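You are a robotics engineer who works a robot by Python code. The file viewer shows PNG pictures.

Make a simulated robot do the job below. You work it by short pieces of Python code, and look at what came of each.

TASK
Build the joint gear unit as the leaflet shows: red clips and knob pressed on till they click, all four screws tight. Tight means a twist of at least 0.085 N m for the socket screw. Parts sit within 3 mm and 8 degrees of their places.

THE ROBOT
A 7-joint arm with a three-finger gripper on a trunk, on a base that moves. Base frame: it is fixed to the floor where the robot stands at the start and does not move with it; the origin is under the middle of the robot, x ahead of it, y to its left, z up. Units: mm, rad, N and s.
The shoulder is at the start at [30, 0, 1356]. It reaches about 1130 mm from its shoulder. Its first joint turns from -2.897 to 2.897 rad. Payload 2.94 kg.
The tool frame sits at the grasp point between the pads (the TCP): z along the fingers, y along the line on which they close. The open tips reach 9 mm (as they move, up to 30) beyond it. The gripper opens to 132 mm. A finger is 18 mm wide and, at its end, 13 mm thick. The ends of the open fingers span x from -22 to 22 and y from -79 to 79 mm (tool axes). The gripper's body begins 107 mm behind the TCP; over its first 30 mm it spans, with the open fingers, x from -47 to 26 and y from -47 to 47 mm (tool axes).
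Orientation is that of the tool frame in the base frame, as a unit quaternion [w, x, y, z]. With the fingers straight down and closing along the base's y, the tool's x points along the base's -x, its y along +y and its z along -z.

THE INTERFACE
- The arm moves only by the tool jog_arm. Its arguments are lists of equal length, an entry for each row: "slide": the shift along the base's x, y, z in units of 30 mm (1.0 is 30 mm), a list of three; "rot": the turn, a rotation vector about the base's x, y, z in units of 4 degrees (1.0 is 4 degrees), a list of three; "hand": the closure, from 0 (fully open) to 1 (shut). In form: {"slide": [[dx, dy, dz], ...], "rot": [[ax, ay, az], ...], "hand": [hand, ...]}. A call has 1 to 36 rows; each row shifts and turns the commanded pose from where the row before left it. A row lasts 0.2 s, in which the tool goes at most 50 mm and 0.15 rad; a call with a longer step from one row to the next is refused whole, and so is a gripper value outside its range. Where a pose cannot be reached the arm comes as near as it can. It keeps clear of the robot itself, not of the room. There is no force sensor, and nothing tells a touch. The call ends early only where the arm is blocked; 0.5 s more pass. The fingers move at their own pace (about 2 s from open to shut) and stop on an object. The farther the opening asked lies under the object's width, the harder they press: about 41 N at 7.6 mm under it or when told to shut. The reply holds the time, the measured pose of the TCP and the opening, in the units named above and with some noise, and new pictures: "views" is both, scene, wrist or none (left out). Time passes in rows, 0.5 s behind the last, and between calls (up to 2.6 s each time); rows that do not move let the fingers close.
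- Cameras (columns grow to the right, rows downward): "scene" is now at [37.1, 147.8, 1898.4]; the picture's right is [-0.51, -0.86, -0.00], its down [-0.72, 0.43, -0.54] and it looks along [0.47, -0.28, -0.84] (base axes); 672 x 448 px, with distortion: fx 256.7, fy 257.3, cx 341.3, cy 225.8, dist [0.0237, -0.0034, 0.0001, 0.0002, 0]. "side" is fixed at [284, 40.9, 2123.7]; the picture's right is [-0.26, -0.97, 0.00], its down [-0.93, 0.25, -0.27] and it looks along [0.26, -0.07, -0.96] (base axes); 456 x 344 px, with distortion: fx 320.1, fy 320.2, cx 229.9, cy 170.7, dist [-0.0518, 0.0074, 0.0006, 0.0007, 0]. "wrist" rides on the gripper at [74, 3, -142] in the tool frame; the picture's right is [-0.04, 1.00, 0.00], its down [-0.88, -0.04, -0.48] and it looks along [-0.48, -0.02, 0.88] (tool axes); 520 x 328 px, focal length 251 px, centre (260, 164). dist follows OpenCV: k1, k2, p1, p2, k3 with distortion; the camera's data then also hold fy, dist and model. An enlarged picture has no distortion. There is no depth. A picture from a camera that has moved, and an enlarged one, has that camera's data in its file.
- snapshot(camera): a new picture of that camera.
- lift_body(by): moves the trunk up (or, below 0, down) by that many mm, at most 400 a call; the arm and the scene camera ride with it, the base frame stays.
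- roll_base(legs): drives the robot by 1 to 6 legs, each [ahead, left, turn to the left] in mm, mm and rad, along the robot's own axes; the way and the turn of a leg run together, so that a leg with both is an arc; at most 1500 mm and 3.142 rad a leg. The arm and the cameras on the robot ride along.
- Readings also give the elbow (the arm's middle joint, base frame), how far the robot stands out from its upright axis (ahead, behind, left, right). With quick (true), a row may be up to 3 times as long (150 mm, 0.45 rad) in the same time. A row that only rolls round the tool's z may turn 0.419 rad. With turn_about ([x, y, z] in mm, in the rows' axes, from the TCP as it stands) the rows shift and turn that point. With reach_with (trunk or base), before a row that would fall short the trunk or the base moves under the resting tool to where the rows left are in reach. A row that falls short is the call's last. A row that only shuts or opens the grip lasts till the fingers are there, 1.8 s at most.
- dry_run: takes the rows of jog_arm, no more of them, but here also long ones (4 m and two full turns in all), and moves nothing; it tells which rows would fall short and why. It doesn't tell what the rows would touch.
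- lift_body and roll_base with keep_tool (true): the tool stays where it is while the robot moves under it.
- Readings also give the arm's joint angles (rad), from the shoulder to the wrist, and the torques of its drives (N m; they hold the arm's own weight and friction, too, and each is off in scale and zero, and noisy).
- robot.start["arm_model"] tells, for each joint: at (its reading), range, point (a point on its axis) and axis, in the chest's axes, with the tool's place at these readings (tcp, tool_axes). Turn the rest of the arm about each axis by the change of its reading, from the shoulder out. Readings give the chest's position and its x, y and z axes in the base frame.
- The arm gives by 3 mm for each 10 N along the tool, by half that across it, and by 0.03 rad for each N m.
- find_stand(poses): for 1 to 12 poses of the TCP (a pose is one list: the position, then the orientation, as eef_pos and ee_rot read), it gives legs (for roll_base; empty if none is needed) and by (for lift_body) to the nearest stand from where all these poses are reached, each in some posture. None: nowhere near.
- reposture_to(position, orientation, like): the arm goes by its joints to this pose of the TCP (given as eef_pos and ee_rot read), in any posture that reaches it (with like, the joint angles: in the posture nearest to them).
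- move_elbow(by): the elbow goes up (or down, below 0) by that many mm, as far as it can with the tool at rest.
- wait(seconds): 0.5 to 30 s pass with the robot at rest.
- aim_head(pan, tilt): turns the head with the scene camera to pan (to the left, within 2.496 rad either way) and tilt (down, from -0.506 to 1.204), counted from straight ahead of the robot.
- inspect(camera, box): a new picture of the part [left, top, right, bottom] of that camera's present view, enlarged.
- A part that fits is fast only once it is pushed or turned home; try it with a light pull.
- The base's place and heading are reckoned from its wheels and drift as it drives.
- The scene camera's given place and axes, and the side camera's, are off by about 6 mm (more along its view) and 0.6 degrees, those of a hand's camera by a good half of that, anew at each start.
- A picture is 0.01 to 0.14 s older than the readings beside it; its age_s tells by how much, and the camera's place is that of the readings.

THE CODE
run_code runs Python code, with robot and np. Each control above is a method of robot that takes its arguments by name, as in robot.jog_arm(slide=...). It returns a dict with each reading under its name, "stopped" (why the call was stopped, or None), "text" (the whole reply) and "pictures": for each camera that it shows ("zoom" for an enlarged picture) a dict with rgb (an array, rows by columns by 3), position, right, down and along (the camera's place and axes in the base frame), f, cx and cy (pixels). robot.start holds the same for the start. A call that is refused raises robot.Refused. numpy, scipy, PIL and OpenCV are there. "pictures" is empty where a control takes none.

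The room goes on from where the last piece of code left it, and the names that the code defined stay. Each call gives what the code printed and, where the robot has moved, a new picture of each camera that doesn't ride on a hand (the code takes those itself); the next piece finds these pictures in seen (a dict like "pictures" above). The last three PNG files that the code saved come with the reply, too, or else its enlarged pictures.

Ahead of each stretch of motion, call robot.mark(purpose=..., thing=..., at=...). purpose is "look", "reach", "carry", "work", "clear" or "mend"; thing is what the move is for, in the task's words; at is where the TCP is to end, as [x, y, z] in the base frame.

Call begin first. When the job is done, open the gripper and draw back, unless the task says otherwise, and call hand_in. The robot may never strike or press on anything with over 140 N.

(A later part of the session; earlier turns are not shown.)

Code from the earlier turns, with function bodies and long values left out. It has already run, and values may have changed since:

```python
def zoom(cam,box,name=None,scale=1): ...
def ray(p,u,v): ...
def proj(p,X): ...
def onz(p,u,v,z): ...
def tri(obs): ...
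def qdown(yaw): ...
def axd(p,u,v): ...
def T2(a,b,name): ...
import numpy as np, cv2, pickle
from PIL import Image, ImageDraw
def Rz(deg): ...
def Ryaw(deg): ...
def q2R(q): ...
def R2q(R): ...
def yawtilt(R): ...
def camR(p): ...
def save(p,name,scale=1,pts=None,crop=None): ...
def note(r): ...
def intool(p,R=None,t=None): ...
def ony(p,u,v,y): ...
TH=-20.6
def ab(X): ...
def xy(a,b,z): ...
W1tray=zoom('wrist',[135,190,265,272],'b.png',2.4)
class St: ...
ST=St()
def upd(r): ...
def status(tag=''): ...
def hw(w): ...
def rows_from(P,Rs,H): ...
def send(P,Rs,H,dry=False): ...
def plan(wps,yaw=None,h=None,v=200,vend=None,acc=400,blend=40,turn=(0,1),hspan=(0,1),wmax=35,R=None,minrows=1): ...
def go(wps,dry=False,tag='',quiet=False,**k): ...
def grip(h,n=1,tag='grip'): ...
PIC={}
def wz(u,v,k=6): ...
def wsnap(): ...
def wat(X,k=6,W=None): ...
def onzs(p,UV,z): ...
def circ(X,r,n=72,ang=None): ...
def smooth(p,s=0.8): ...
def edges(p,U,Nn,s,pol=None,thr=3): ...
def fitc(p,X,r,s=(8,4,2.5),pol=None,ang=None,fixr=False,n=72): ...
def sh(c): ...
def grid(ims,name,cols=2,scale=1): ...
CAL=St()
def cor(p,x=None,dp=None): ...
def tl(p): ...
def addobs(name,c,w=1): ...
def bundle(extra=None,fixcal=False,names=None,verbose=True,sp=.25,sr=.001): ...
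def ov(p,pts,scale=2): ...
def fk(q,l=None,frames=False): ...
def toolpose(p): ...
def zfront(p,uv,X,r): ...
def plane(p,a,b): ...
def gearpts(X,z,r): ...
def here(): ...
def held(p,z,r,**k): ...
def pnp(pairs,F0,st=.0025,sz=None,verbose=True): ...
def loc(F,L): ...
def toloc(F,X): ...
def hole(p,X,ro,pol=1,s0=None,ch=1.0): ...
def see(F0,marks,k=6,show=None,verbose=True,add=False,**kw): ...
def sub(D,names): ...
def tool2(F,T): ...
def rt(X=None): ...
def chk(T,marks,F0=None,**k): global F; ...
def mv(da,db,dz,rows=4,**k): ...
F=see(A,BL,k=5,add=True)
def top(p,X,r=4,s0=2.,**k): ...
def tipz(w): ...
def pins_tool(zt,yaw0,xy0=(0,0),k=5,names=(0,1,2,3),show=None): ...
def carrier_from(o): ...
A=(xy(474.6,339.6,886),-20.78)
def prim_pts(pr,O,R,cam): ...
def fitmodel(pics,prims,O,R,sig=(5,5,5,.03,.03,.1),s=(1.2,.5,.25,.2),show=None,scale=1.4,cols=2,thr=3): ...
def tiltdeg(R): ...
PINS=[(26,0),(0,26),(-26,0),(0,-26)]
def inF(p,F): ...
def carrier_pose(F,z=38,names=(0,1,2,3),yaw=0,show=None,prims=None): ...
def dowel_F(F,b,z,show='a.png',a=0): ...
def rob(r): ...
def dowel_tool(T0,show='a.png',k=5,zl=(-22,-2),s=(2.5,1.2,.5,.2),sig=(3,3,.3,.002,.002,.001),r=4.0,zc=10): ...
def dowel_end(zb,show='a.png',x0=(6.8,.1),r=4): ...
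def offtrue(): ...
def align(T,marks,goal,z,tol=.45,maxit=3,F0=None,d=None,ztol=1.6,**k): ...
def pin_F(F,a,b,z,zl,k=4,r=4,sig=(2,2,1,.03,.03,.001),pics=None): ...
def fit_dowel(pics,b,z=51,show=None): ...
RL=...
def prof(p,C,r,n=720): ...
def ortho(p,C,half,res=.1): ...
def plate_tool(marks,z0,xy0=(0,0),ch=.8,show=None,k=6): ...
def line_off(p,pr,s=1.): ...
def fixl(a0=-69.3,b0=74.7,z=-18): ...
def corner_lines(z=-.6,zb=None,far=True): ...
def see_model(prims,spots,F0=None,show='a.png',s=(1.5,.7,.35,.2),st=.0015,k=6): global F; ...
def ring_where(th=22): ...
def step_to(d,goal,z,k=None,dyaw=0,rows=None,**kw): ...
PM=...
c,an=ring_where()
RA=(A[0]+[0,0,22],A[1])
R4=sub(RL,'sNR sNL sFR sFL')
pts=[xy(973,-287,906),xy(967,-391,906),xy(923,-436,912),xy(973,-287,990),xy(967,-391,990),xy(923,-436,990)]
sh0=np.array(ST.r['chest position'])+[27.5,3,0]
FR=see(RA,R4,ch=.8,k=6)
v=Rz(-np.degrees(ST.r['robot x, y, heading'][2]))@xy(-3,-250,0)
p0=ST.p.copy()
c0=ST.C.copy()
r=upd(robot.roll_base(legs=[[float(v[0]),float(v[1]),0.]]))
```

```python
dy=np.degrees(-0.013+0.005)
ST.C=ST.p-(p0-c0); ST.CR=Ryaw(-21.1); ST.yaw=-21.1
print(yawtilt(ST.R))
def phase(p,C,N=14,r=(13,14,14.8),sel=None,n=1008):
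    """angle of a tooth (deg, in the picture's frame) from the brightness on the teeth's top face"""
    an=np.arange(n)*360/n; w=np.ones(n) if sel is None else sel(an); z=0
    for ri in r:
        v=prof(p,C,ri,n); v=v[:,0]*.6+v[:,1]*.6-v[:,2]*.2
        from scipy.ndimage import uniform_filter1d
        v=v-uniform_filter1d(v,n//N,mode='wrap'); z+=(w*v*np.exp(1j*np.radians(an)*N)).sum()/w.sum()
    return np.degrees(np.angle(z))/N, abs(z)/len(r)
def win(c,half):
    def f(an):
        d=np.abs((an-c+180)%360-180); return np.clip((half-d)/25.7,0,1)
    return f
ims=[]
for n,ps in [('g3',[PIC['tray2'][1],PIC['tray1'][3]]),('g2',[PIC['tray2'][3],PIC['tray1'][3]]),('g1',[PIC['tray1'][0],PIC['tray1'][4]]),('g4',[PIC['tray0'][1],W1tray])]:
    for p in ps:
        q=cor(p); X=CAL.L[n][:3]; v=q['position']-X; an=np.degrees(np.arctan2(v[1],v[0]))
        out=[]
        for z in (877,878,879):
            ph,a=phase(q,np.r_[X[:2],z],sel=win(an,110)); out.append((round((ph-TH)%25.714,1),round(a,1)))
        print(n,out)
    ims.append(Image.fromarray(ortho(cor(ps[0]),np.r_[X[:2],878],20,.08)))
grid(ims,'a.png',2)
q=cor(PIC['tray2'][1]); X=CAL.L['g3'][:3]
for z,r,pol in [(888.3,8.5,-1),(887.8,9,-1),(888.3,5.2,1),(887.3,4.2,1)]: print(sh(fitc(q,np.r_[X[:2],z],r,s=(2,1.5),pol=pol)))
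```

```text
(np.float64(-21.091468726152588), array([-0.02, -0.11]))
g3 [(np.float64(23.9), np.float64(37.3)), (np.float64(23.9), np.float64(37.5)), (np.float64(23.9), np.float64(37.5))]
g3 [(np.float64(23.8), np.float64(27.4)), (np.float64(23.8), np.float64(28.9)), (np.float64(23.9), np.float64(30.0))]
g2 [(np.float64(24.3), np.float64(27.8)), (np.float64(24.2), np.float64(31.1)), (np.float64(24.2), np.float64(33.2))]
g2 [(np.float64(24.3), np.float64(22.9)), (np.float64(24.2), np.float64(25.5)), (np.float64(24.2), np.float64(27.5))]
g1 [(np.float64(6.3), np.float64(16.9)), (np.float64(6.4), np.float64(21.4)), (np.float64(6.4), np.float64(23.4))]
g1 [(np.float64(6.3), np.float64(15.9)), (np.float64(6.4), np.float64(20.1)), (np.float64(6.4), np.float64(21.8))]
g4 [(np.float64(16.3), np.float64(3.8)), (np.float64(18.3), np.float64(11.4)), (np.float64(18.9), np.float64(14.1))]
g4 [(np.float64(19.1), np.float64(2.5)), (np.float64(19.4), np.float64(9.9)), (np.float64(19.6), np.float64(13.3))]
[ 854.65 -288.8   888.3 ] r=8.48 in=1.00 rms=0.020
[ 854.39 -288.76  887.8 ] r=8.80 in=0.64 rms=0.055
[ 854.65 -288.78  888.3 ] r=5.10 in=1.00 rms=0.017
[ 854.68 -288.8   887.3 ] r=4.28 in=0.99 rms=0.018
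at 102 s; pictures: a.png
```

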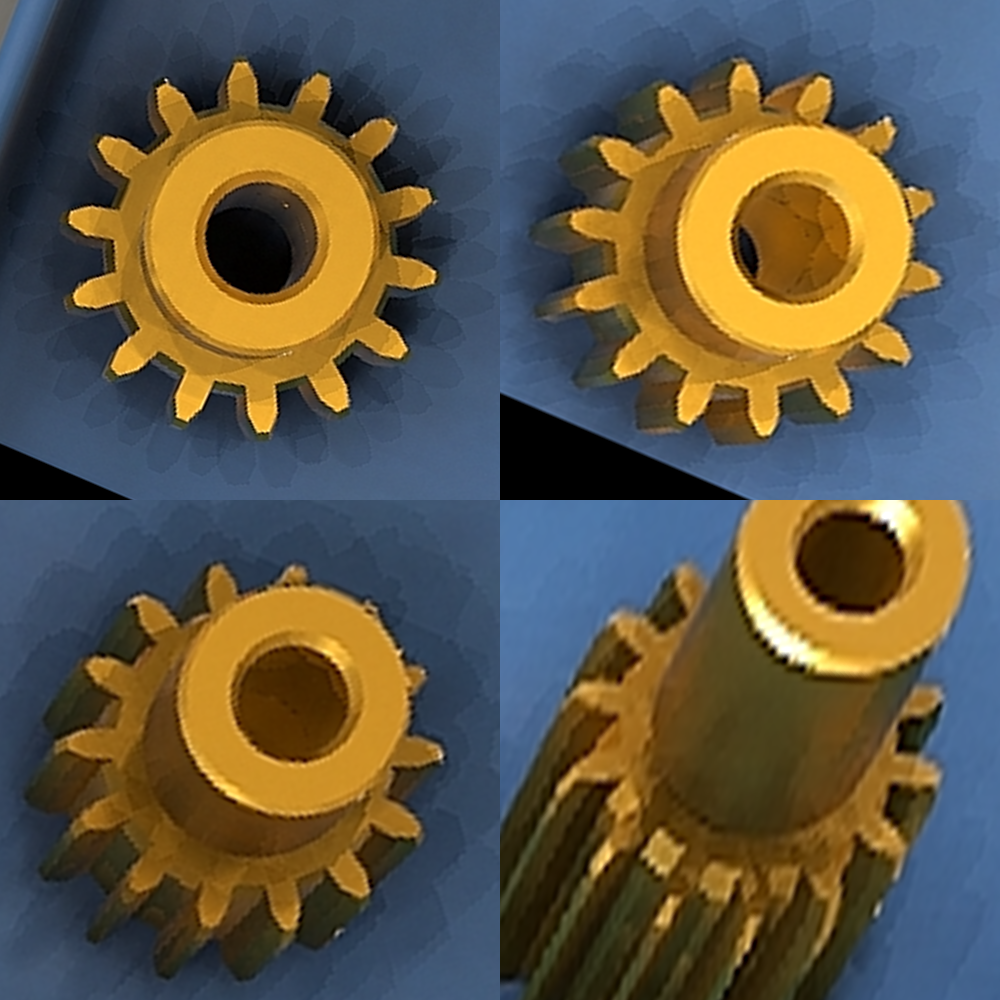

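```python
PT=360/14
GEARM=[dict(t='c',c=(0,0,0),r=8.5,pol=-1),dict(t='c',c=(0,0,0),r=5.1),dict(t='c',c=(0,0,-.8),r=4.3,pol=1)]
def tray_yaw(ph_t,th_r,psi_d,near):
    y=ph_t-(th_r+PT/2)+psi_d; return y+PT*round((near-y)/PT)
def gear_seen(X,k=5,show='a.png',s=(5,2.5,1,.4,.2),sz=.4,half=100):
    """gear standing near X: hub top and tooth angle (base frame)"""
    W=cor(wsnap()); p=cor(wz(*proj(W,X-[0,0,7])[0],k)); ST.W=W; best=None
    sc=p['f']/np.linalg.norm(X-p['position'])
    offs=[(0,0)]+[(r*np.cos(a),r*np.sin(a)) for r in ((2,4,6) if s[0]>2 else (1,)) for a in np.arange(0,6.28,1.047 if r<3 else .63)]
    for dx,dy in offs:
        O,R,inf=fitmodel([p],GEARM,X+[dx,dy,0],np.eye(3),sig=(3,3,sz,.002,.002,.001),s=(1.3,.6,.3,.2))
        sco=inf['inl']*inf['n']/180-inf['rms']
        if best is None or sco>best[0]: best=(sco,O)
        if sco>.8: break
    O,R,inf=fitmodel([p],GEARM,best[1],np.eye(3),sig=(3,3,sz,.002,.002,.001),s=(.2,),show=show,scale=2,cols=1)
    v=p['position']-O; ph,amp=phase(p,O-[0,0,10],r=(12.3,13.2,14.1),sel=win(np.degrees(np.arctan2(v[1],v[0])),half))
    T=W['Rt'].T@(O-W['P']); h=(ph-yawtilt(W['Rt'])[0])%PT
    print('gear',ab(O),'in tool',T,'tooth %.1f (to table %.1f, to tool %.1f) amp %.0f'%(ph,(ph-TH)%PT,h,amp),inf['inl'],inf['n'],inf['rms']); return O,T,h
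G={'g3':(xy(854.6,-288.8,888.3),23.9),'g2':(xy(876.1,-336.4,888.3),24.2),'g1':(xy(929.9,-338.7,888.3),6.4),'g4':(xy(923.2,-435.7,888.3),19.4)}
X,pt=G['g3']; yt=tray_yaw(pt,268.7,45,35); print(yt)
tgt=X+[0,0,62]-np.array([-1.5,.5,.5])
wp=[tgt+[0,0,45],tgt]
go(wp,yaw=TH+yt,turn=(0,.8),h=hw(30),v=230,acc=200,blend=40,dry=True)
go(wp,yaw=TH+yt,turn=(0,.8),h=hw(30),v=230,acc=200,blend=40)
O,T,h=gear_seen(X); save(ST.W,'b.png',2)
```

```text
44.48571428571432
every row is in reach
 t=106.4 p=[ 696.  -573.4  949.8] err=[-3.84 -1.88  0.  ] yaw=23.65 (cmd 23.89) tilt=[0.09 0.14] w=29.3 tq=[-1.24, -40.29, -26.24, -10.61, -0.1, 0.0, -0.25] q=[0.424, 0.749, 0.452, 1.082, 0.003, 0.855, -0.852] trunk=-320.0
gear [ 853.46 -290.16  887.69] in tool [-1.5   1.03 62.42] tooth 3.7 (to table 24.3, to tool 5.7) amp 43 0.99 171 0.024
at 106 s; pictures: scene, side, a.png, b.png
```

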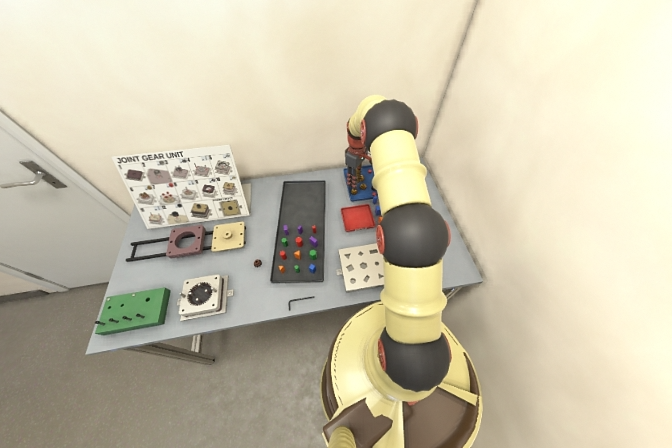

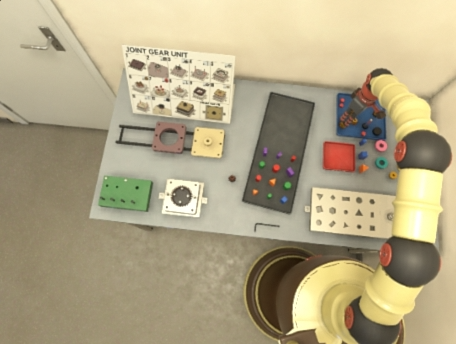

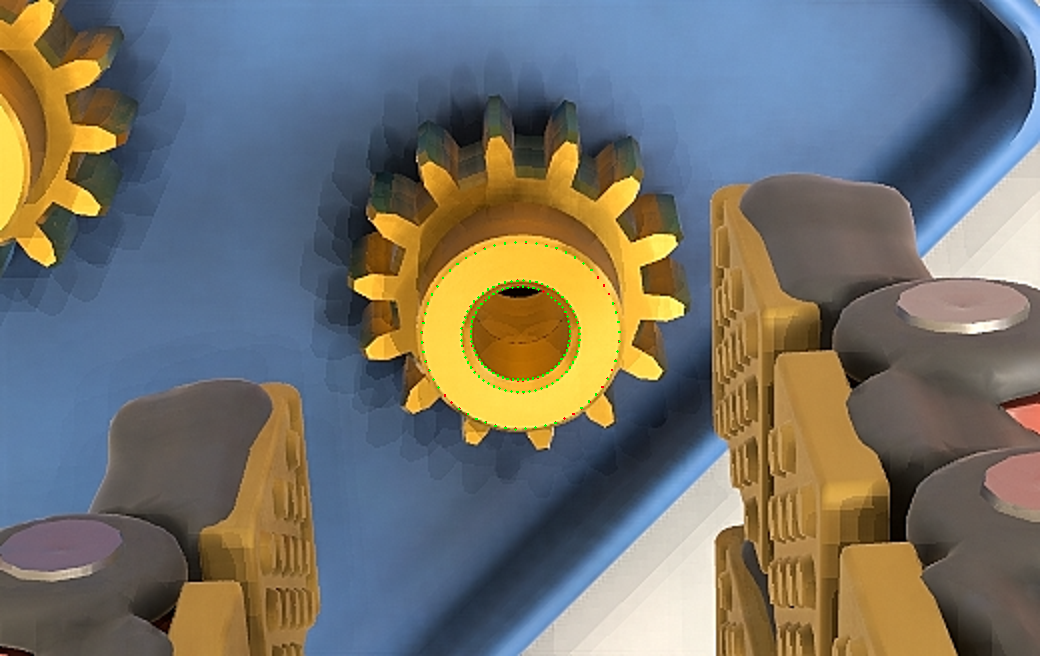

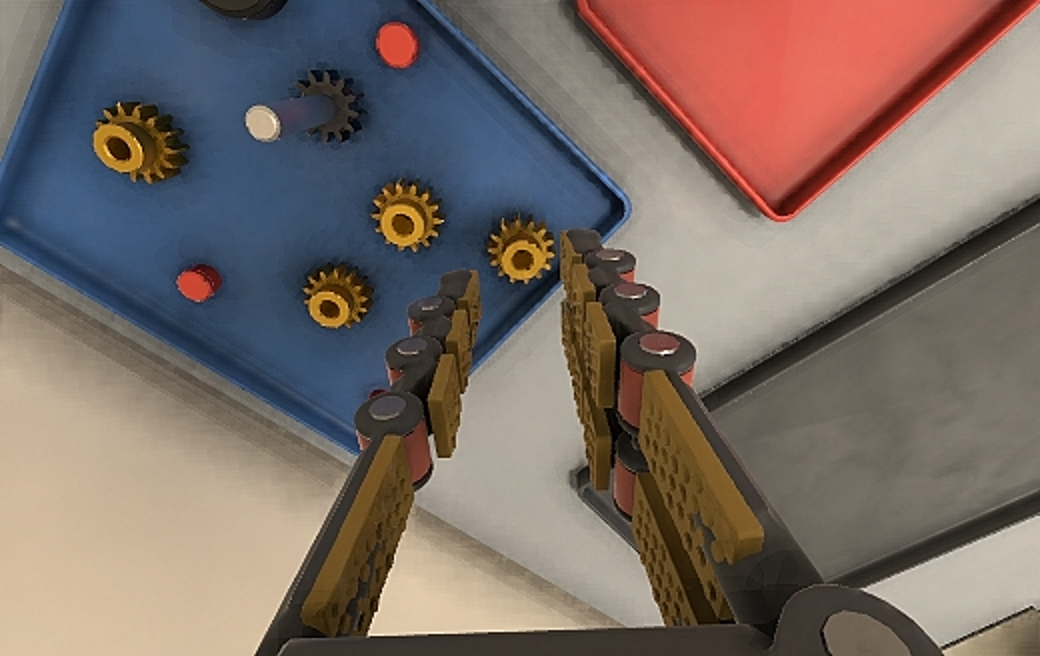

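```python
def center_on(T,goal,v=60,rows=3,**k):
    go([ST.C+ST.W['Rt']@(np.array(T)-goal)],v=v,acc=100,minrows=rows,**k)
def grasp_gear(O,T):
    center_on(T,[0,.7,23.3])
    O,T,h=gear_seen(O,s=(1,),show='a.png')
    if abs(T[0])>1.4 or abs(T[1]-.7)>2 or not 21.9<T[2]<24.6:
        center_on((T-[0,.7,23.2])*.8,[0,0,0]); O,T,h=gear_seen(O,s=(1,),show='a.png')
    grip(hw(11))
    return gear_seen(ST.p+ST.R@np.array([0,.7,T[2]]),s=(1,),show='b.png',half=65,sz=1)
O,T,h=grasp_gear(O,T)
```

```text
t=108.3 p=[ 697.2 -571.7  911.2] err=[-3.8  -1.15  0.52] yaw=23.77 (cmd 23.89) tilt=[0.22 0.05] w=29.3 tq=[-0.94, -41.0, -25.98, -10.16, 0.04, 0.01, -0.32] q=[0.421, 0.803, 0.464, 1.059, 0.003, 0.812, -0.848] trunk=-320.0
gear [ 854.34 -289.94  887.77] in tool [-0.5  -0.79 23.65] tooth 1.0 (to table 21.6, to tool 3.0) amp 0 1.0 5 0.041
grip t=109.0 p=[ 697.4 -572.2  911.1] err=[-3.6  -1.65  0.42] yaw=23.77 (cmd 23.89) tilt=[0.2  0.16] w=10.4 tq=[-0.69, -40.26, -25.81, -10.44, -0.03, 0.1, -0.24] q=[0.422, 0.805, 0.464, 1.058, 0.005, 0.813, -0.85] trunk=-320.0
gear [ 854.38 -290.    889.  ] in tool [ 0.07 -0.66 22.65] tooth 9.4 (to table 4.3, to tool 11.4) amp 5 0.81 48 0.062
at 109 s; pictures: scene, side, a.png, b.png
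```

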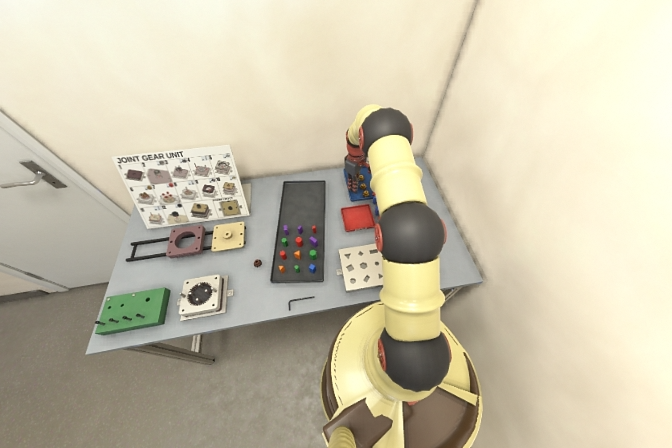

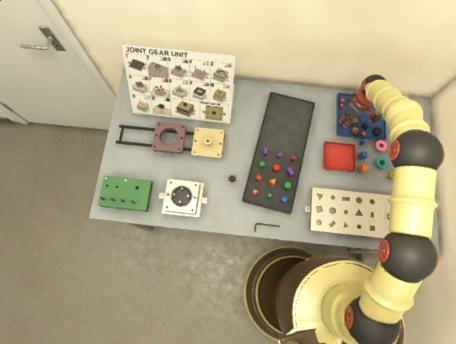

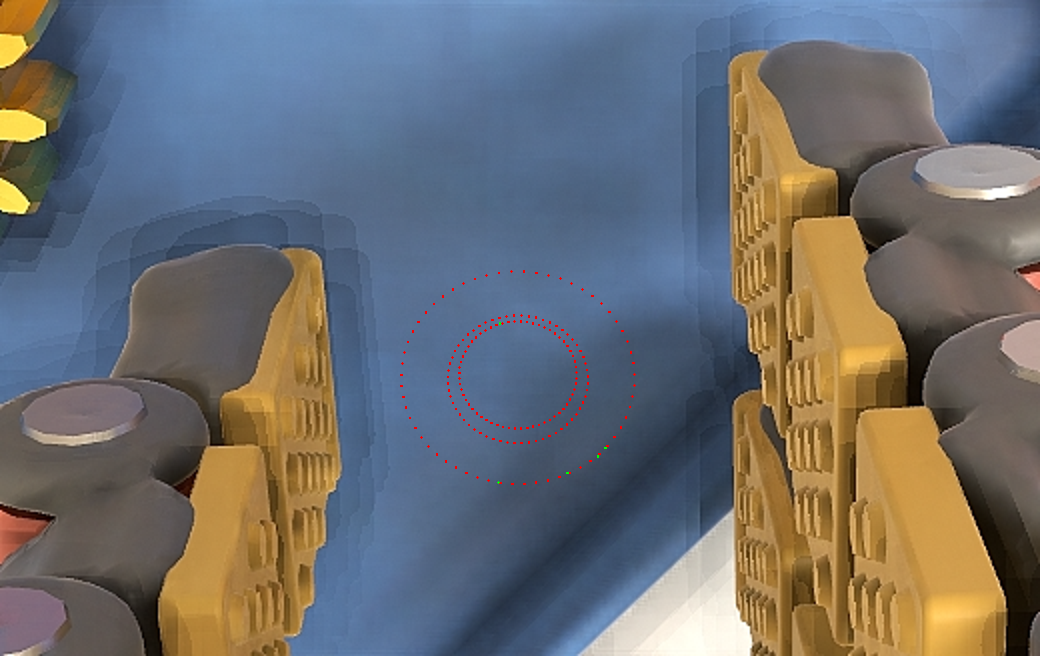

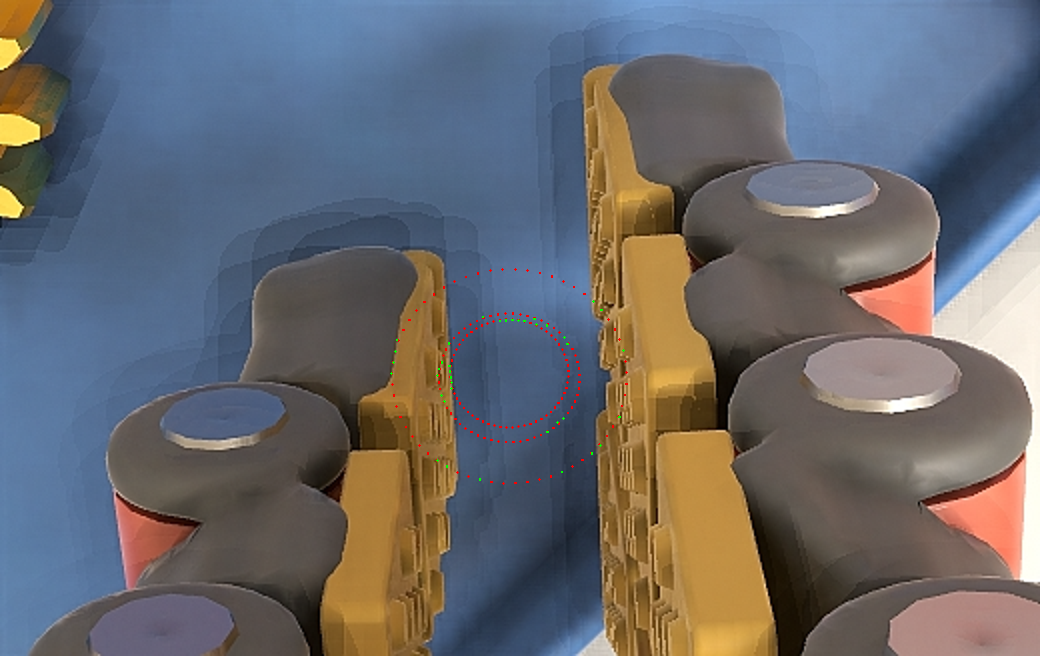

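```python
W=wsnap(); save(W,'a.png',2.2)
zoom('side',[310,80,410,155],'b.png',2.4)
zoom('scene',[320,140,420,215],'c.png',1.7)
```

```text
at 109 s; pictures: a.png, b.png, c.png
```

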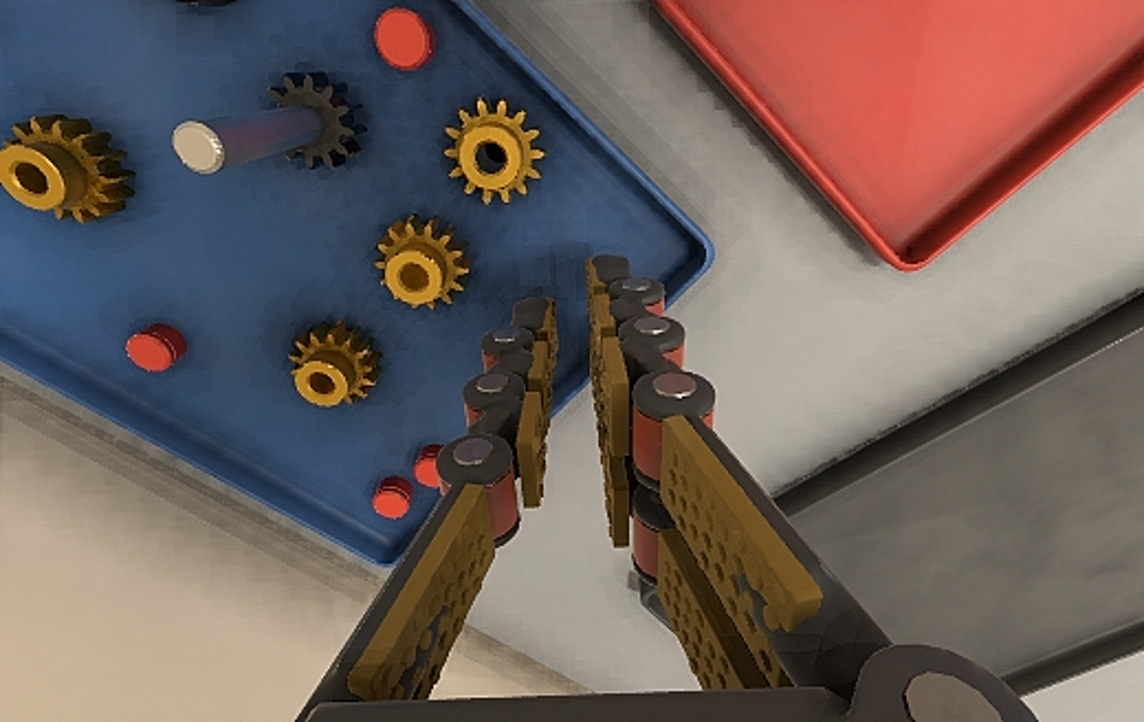

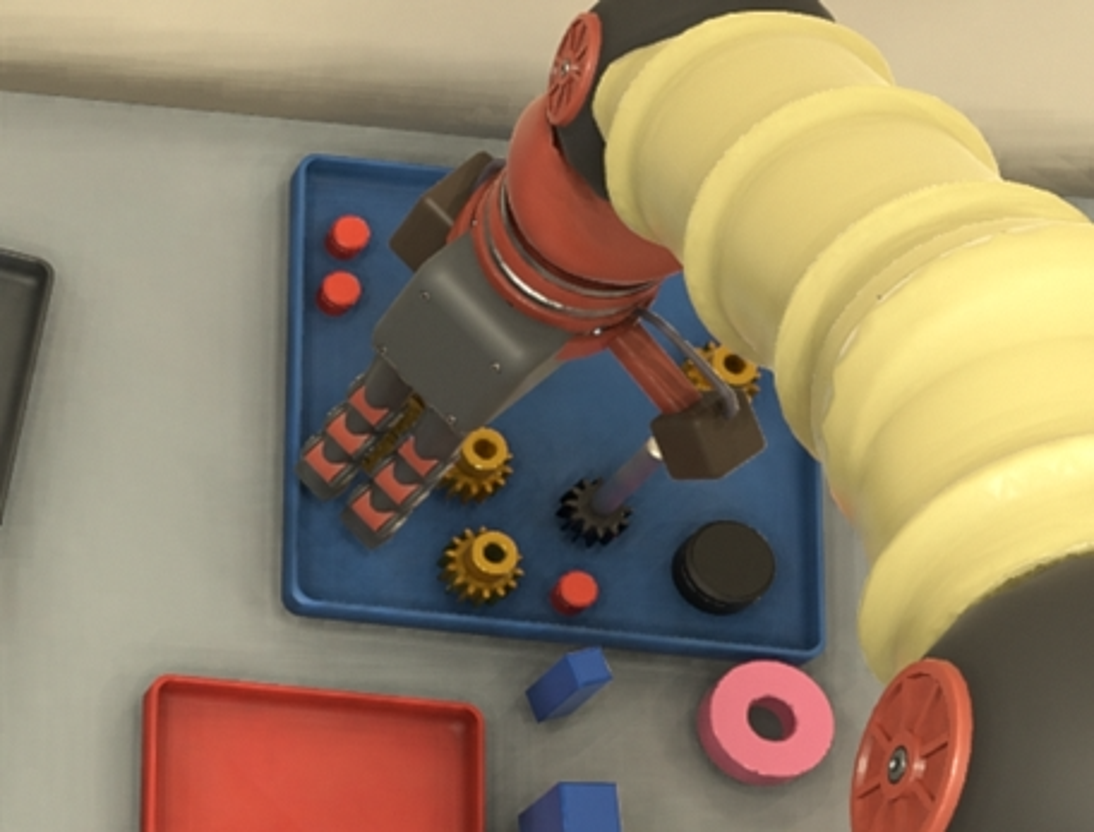

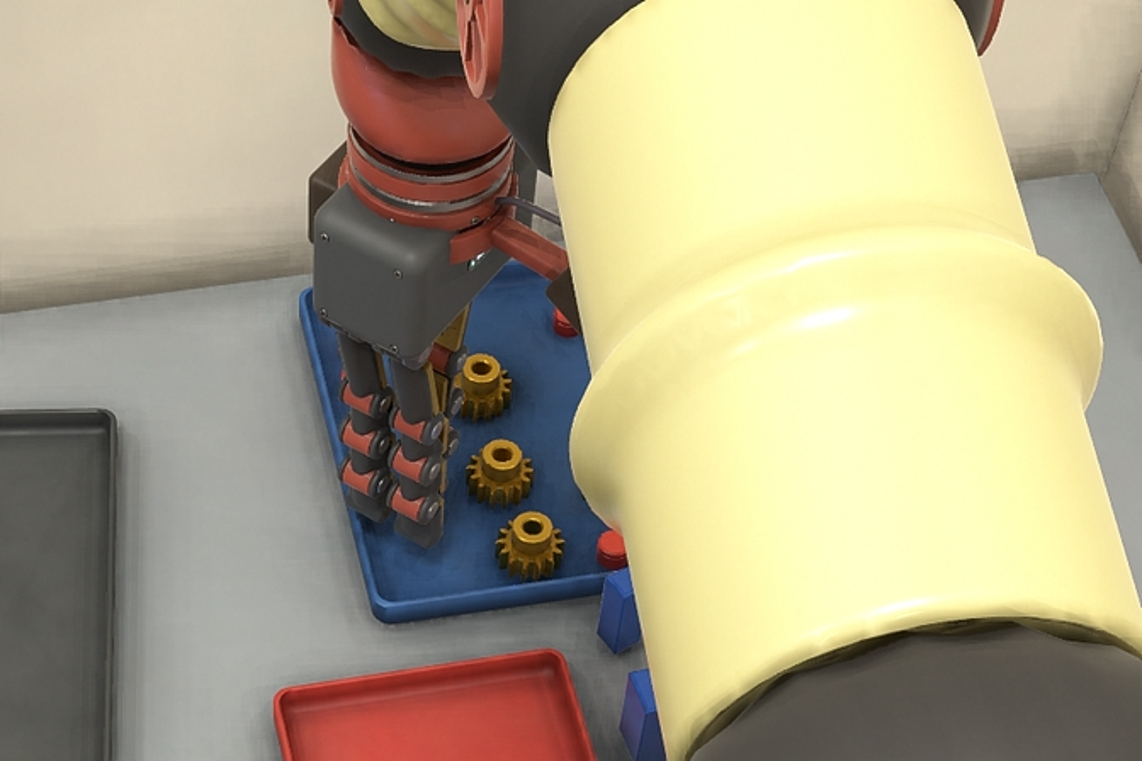

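```python
W=cor(W); X=onz(W,492/2.2,158/2.2,888); print(ab(X))
O,T,h=gear_seen(X,show='a.png')
pp=cor(PIC['tray0'][1]); 
for uv,uv1 in [((850,200),(648,287)),((951,198),(713,281)),((968,268),(722,336)),((868,274),(657,336))]:
    print(ab(tri([(pp,uv[0]/2.4,uv[1]/2.4),(cor(W1tray),uv1[0]/2.4,uv1[1]/2.4)])[0]))
for n in ('g2','g1','g4'):
    gear_seen(G[n][0]+xy(-1.2,-1.4,-.4),show=None)
def gear_seen(X,k=5,show='a.png',s=(5,),sz=.4,half=100,_old=gear_seen):
    global OKFIT
    import io,contextlib
    b=io.StringIO()
    with contextlib.redirect_stdout(b): out=_old(X,k,show,s,sz,half)
    t=b.getvalue().strip(); print(t); w=t.split(); OKFIT=float(w[-3])>.8 and int(w[-2])>110
    return out
```

```text
[ 830.07 -340.82  888.  ]
gear [ 830.71 -341.22  887.39] in tool [ 52.78 -20.78  24.25] tooth 7.2 (to table 2.1, to tool 9.2) amp 61 1.0 180 0.016
[ 775.64 -376.51  906.71]
[ 767.57 -364.21  909.77]
[ 783.52 -359.44  906.98]
[ 784.04 -371.95  910.6 ]
gear [ 875.13 -337.5   887.5 ] in tool [ 18.4  -49.14  24.  ] tooth 3.6 (to table 24.2, to tool 5.6) amp 45 0.99 154 0.023
gear [ 929.15 -339.78  887.51] in tool [-18.67 -88.51  23.82] tooth 11.5 (to table 6.4, to tool 13.5) amp 39 0.92 153 0.038
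gear [ 922.67 -437.06  888.07] in tool [  53.92 -153.6    23.13] tooth -1.3 (to table 19.3, to tool 0.7) amp 31 0.97 150 0.042
at 109 s; pictures: a.png
```

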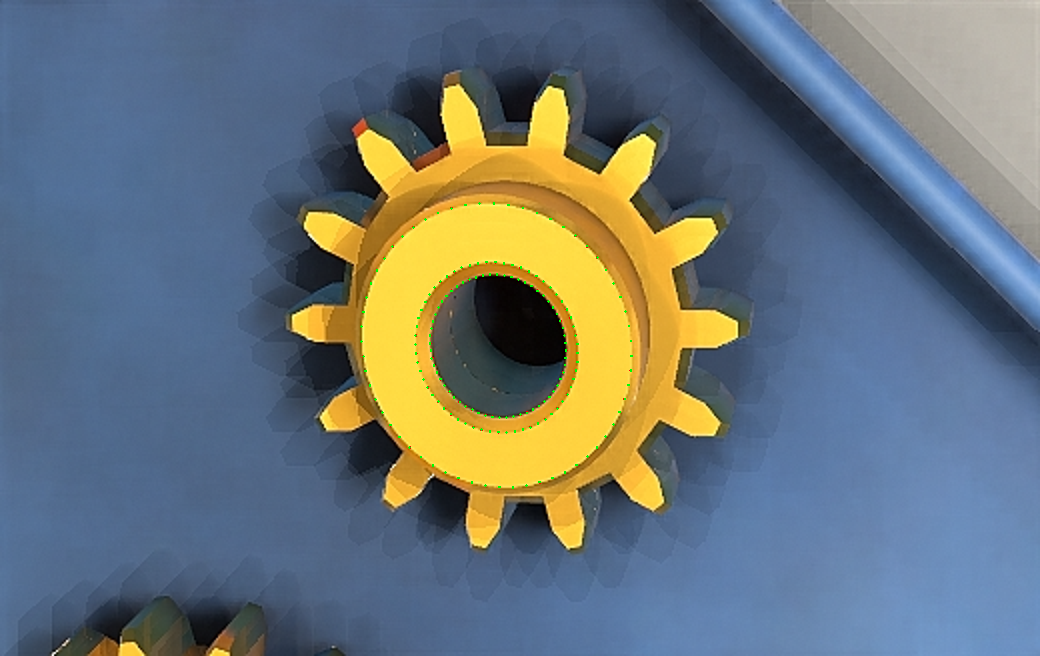

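```python
def grasp_gear(O):
    O,T,h=gear_seen(O,show='a.png')
    if not OKFIT: print('NOT SEEN'); return None
    if abs(T[0])>1.4 or abs(T[1]-.7)>2 or not 21.9<T[2]<24.6:
        center_on((T-[0,.7,23.2])*.8,[0,0,0]); O,T,h=gear_seen(O,s=(1,),show='a.png')
        if not OKFIT: print('NOT SEEN'); return None
    grip(hw(11))
    return gear_seen(ST.W['P']+ST.W['Rt']@np.array([0,.7,T[2]]),s=(1,),show='b.png',half=65,sz=1)
yt=tray_yaw(2.1,268.7,45,45); print(yt)
off=ST.W['P']-ST.C; print(off)
tgt=O+[0,0,23.5]-ST.W['Rt']@[0,.7,0]-off
robot.mark(purpose='mend',thing='planet gear',at=(O+[0,0,23.5]).tolist())
go([ST.C+[0,0,28],tgt+[0,0,28],tgt],yaw=TH+yt,turn=(0,.6),h=hw(29),v=70,acc=120,blend=14)
res=grasp_gear(O)
```

```text
48.40000000000009
[-3.43 -0.94  0.97]
 t=111.6 p=[ 657.1 -612.5  910.8] err=[-4.16 -1.12  0.87] yaw=27.54 (cmd 27.80) tilt=[0.22 0.05] w=29.7 tq=[-1.11, -40.01, -25.48, -9.89, -0.02, 0.01, -0.17] q=[0.497, 0.759, 0.494, 1.112, 0.007, 0.773, -0.993] trunk=-320.0
gear [ 829.93 -341.51  887.4 ] in tool [ 0.25  0.71 23.55] tooth 7.4 (to table 2.3, to tool 5.6) amp 41 0.99 170 0.025
grip t=113.1 p=[ 659.4 -611.3  911.3] err=[-1.86  0.08  1.37] yaw=28.02 (cmd 27.80) tilt=[ 0.25 -0.06] w=16.8 tq=[-0.91, -39.8, -25.25, -9.4, 0.19, -0.03, -0.38] q=[0.497, 0.764, 0.49, 1.107, 0.007, 0.78, -1.0] trunk=-320.0
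gear [ 830.9  -339.75  888.37] in tool [ 0.49  1.01 23.4 ] tooth 8.5 (to table 3.4, to tool 6.3) amp 25 0.97 165 0.03
at 113 s; pictures: scene, side, a.png, b.png
```

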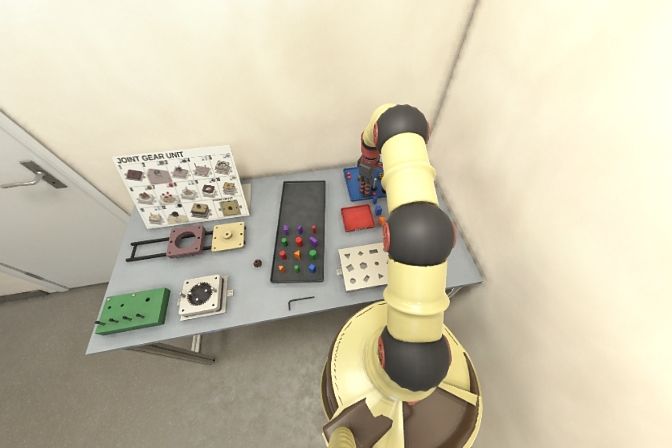

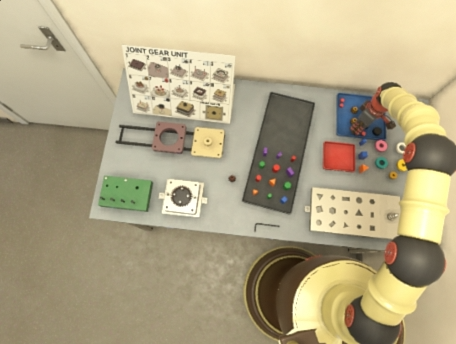

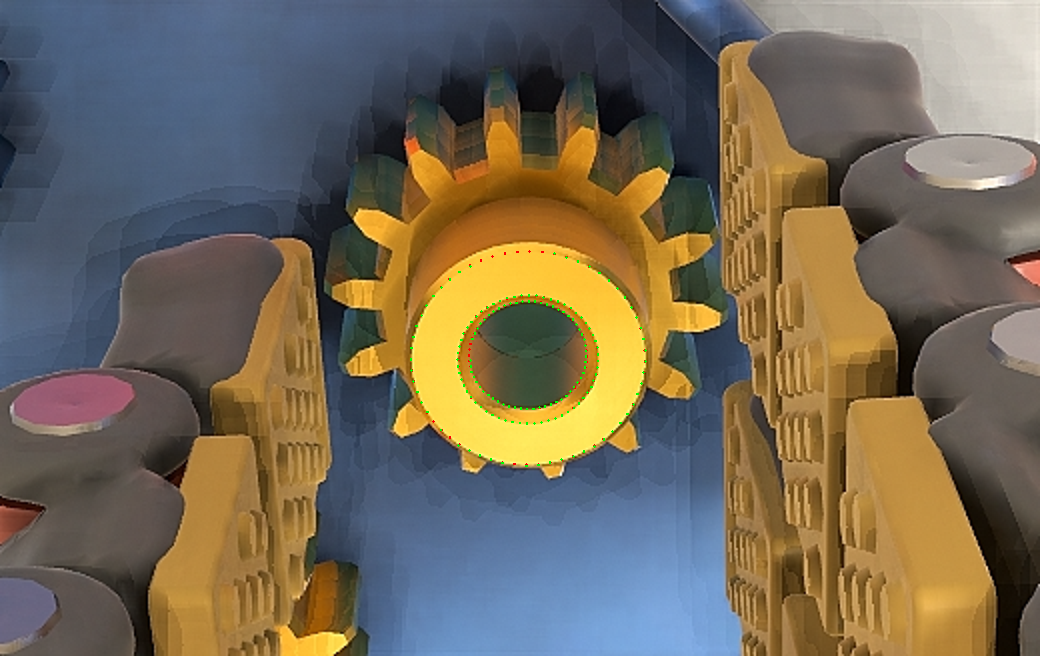

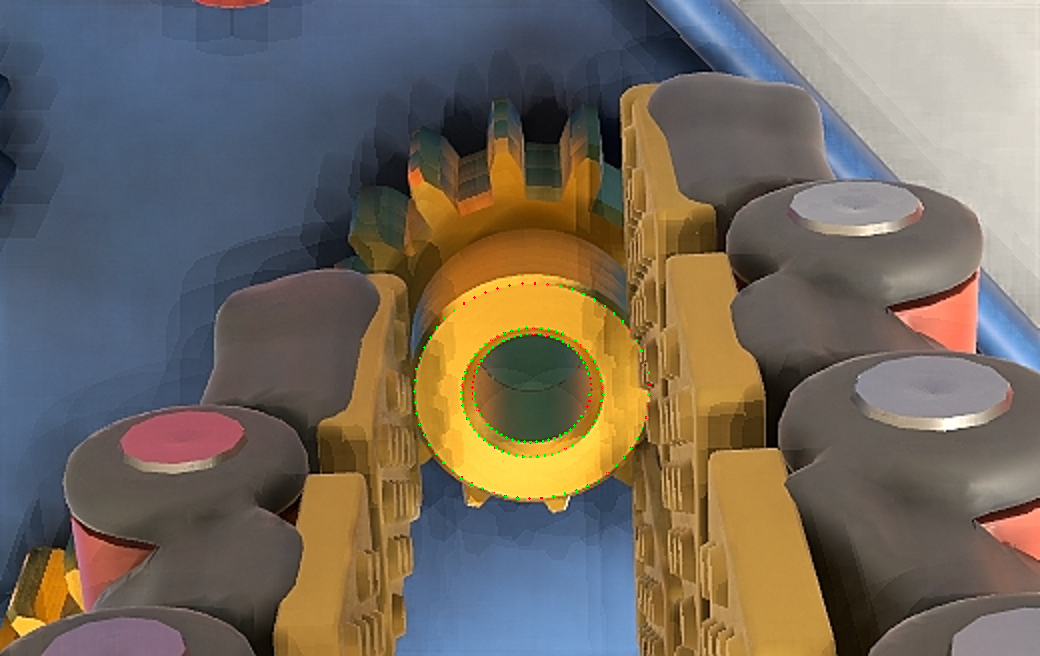

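```python
O,TG,hG=res
A=(xy(474.6-1.0,339.6-1.3,885.6),-20.78)
def carry_to(L,zb,Tb,psi,lift=100,off=np.array([-2.5,-.5,.8]),v=240,**k):
    """carry a held thing so that its point Tb (tool frame) ends over L (plate frame) at height zb"""
    Rt=Ryaw(A[1]+psi); tgt=loc(A,(L[0],L[1],zb))-Rt@np.array(Tb)-off
    z=max(ST.C[2]+lift,tgt[2]+18)
    return go([np.r_[ST.C[:2],z],np.r_[tgt[:2],max(z,tgt[2]+25)],tgt],yaw=A[1]+psi,turn=(.15,.85),v=v,acc=200,blend=55,**k)
robot.mark(purpose='carry',thing='planet gear',at=loc(A,(0,-26,55)).tolist())
carry_to((0,-26),56,TG+[0,0,22],45-.8,lift=105)
O,TG,hG=gear_seen(ST.p+ST.R@TG,s=(1,),show='b.png',half=55,sz=1)
RA=(A[0]+[0,0,22],A[1])
FR=see(RA,R4,ch=.8,show='c.png'); save(ST.W,'a.png',2)
```

```text
t=119.1 p=[554.9 125.1 986.2] err=[-1.57 -0.4   0.  ] yaw=23.43 (cmd 23.42) tilt=[-0.09 -0.14] w=16.8 tq=[-1.05, -35.79, -25.0, -10.19, -0.05, -0.06, -0.22] q=[-0.667, 0.506, 0.541, 1.325, -0.002, 0.763, 0.253] trunk=-320.0
gear [473.25 311.82 962.67] in tool [ 0.42  1.02 23.47] tooth 4.0 (to table 24.6, to tool 6.4) amp 17 0.97 161 0.029
   sFL [520.31 391.14 907.6 ] r=4.61 in=0.19 rms=0.069 dropped
frame [472.77 338.88 907.13] yaw -20.76 tilt mrad [-3.56 -1.03] res px 0.1025
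at 119 s; pictures: scene, side, b.png, c.png, a.png
```

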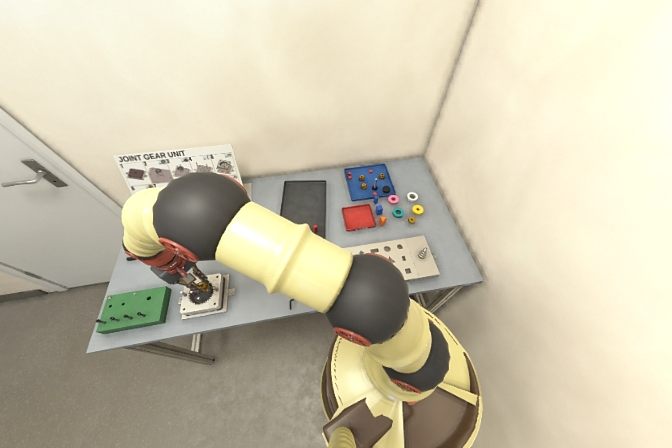

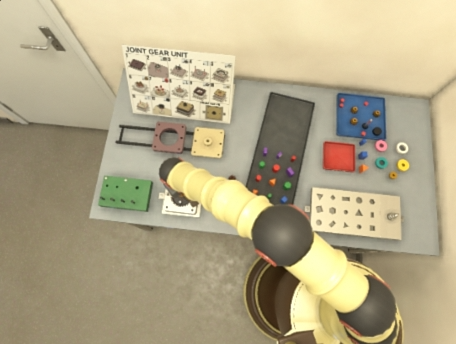

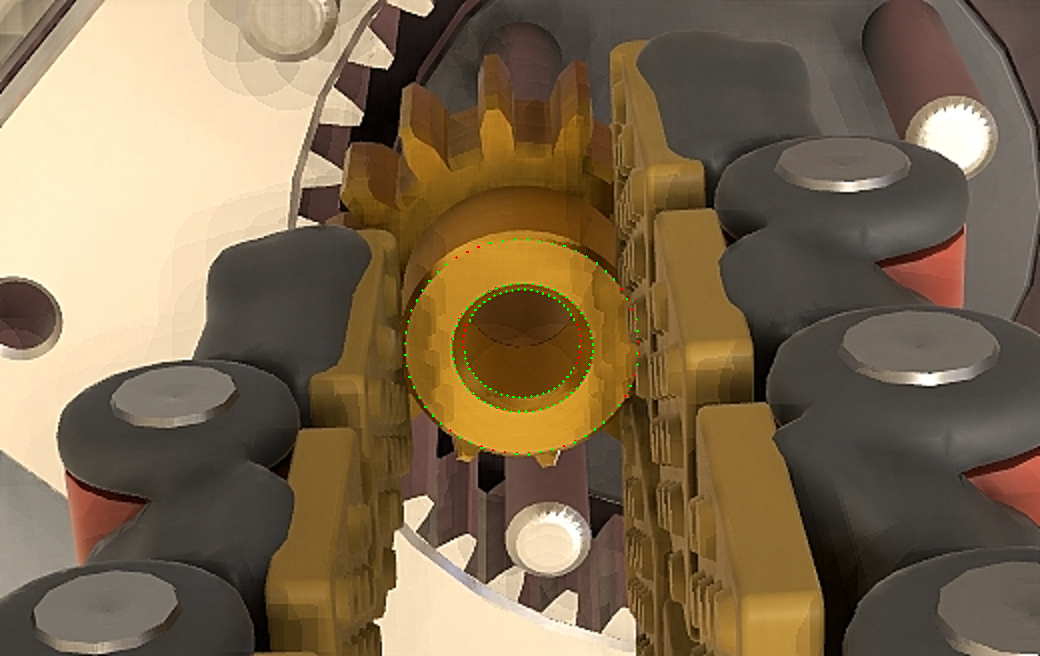

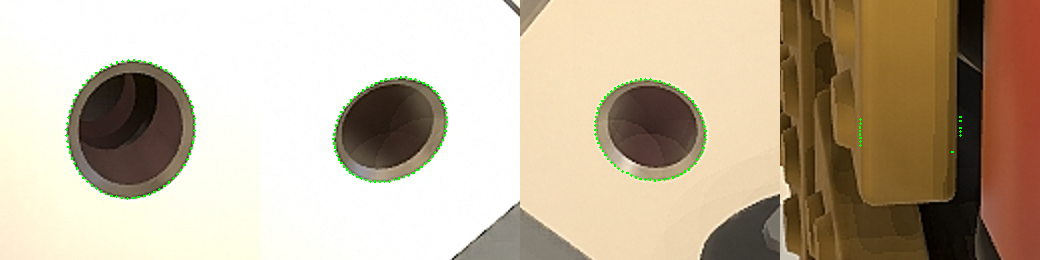

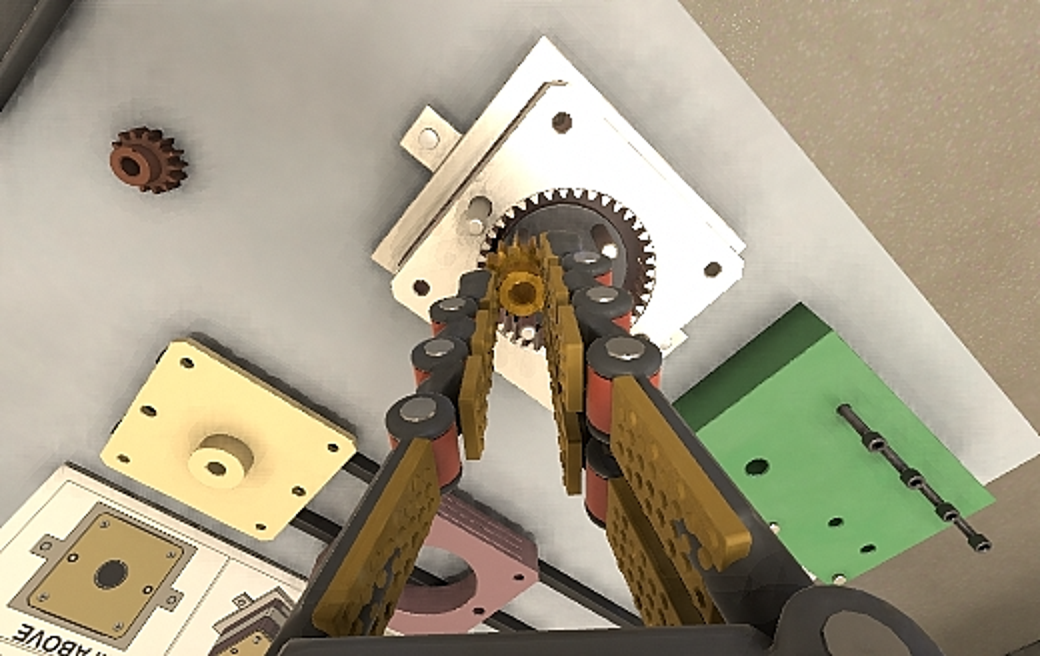

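```python
R22={n:((L[0],L[1],22),r) for n,(L,r) in R4.items()}
A=(FR[0]-[0,0,22],FR[1])
def pins_now(idx,z=39.0,r=4,CC=(.63,-.8),show=None,pol=-1):
    out=[];ims=[]
    for i in idx:
        X=np.array([PINS[i][0]+CC[0],PINS[i][1]+CC[1],z]); p=inF(wz(*proj(inF(ST.W,F),X)[0],6),F)
        c=fitc(p,X,r,s=(7,4,2.5),pol=pol,fixr=True); print('  pin',i,None if c is None else (c['X'],round(c['frac'],2))); out.append(c)
        if c: ims.append(ov(p,[(c['E'],'red')],1))
    if show: grid(ims,show,2)
    return out
def gchk(T=None):
    d=chk(TG+[0,0,22] if T is None else T,R22,ch=.8); y=yawtilt(ST.W['Rt'])[0]-F[1]
    print('   hand yaw to ring %.1f'%y,'off',offtrue()); return d,y
d,y=gchk(); pins_now([0,2])
print('gap angle off radial: %.1f'%((y+hG-PT/2-270+PT/2)%PT-PT/2))
OFFM=np.array([-1.3,0.2,1.0])
step_to(d,(.63,-26.8),42.0)
d,y=gchk(); pins_now([0])
```

```text
part in plate frame [  0.67 -27.21  55.44]  radial -22.69 tang -15.05 | frame [472.82 338.82 885.15] -20.75 | P-C r,t,z -2.90 1.16 -0.06
   hand yaw to ring 44.1 off [-3.    0.89 -0.16]
  pin 0 (array([26.61, -0.77, 39.  ]), np.float64(0.94))
  pin 2 (array([-24.66,  -1.16,  39.  ]), np.float64(0.28))
gap angle off radial: -0.9
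 t=120.4 p=[552.4 125.7 973. ] err=[-2.94  0.14  1.05] yaw=23.43 (cmd 23.42) tilt=[-0.09 -0.14] w=16.8 tq=[-1.54, -36.07, -25.39, -9.35, 0.07, 0.09, -0.24] q=[-0.668, 0.524, 0.55, 1.321, -0.002, 0.742, 0.253] trunk=-320.0
part in plate frame [ -0.39 -27.9   40.78]  radial -23.85 tang -14.47 | frame [472.18 339.6  886.69] -20.78 | P-C r,t,z -2.89 1.79 1.04
   hand yaw to ring 44.1 off [-3.23  0.71 -0.56]
  pin 0 (array([26.6 , -0.78, 39.  ]), np.float64(0.92))
at 120 s; pictures: scene, side, w.png
```

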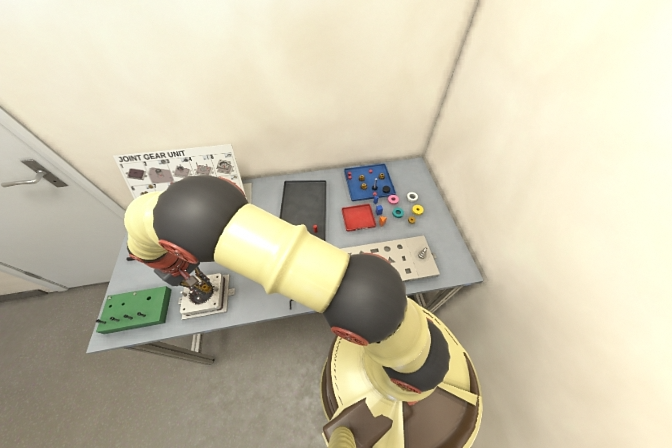

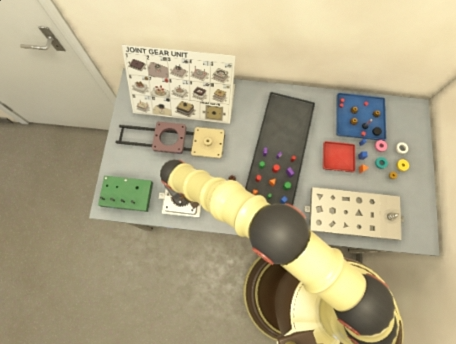

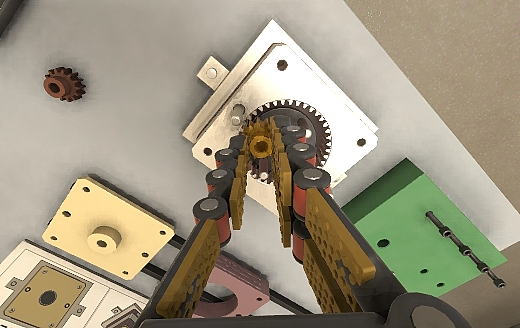

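```python
OFFM=np.array([-2.8,.7,0.])
def settle(goal,z,chkf,tol=.7,maxit=3,d=None):
    for i in range(maxit):
        if np.hypot(*(d[:2]-goal))<tol and abs(d[2]-z)<1.8: break
        step_to(d,goal,z,quiet=True,rows=3); d,y=chkf()
    return d
goal=np.array([.63,-26.8])
d=settle(goal,41.5,gchk,d=d)
if np.hypot(*(d[:2]-goal))<.9:
    step_to(d,goal,25,k=.3,rows=7); d,y=gchk()
    O,TG,hG=gear_seen(ST.W['P']+ST.W['Rt']@TG,s=(1,),show='b.png',half=55,sz=1)
```

```text
part in plate frame [  0.1  -27.24  42.08]  radial -23.02 tang -14.58 | frame [472.06 339.93 885.78] -20.73 | P-C r,t,z -3.17 2.37 0.92
   hand yaw to ring 44.1 off [-3.84  0.92  0.18]
 t=122.8 p=[554.2 126.6 956.6] err=[-2.74  0.35  1.13] yaw=23.43 (cmd 23.42) tilt=[-0.09 -0.14] w=16.8 tq=[-1.04, -36.08, -24.82, -9.17, -0.07, -0.03, -0.28] q=[-0.668, 0.55, 0.557, 1.309, -0.002, 0.723, 0.253] trunk=-320.0
part in plate frame [  0.26 -26.55  24.6 ]  radial -22.35 tang -14.33 | frame [472.91 340.4  886.14] -20.77 | P-C r,t,z -2.04 2.17 0.80
   hand yaw to ring 44.1 off [-3.47  1.29 -0.27]
gear [472.99 313.94 932.87] in tool [ 0.45  1.03 23.4 ] tooth 4.3 (to table 24.9, to tool 6.7) amp 16 0.95 146 0.027
at 123 s; pictures: scene, side, w.png, b.png
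```

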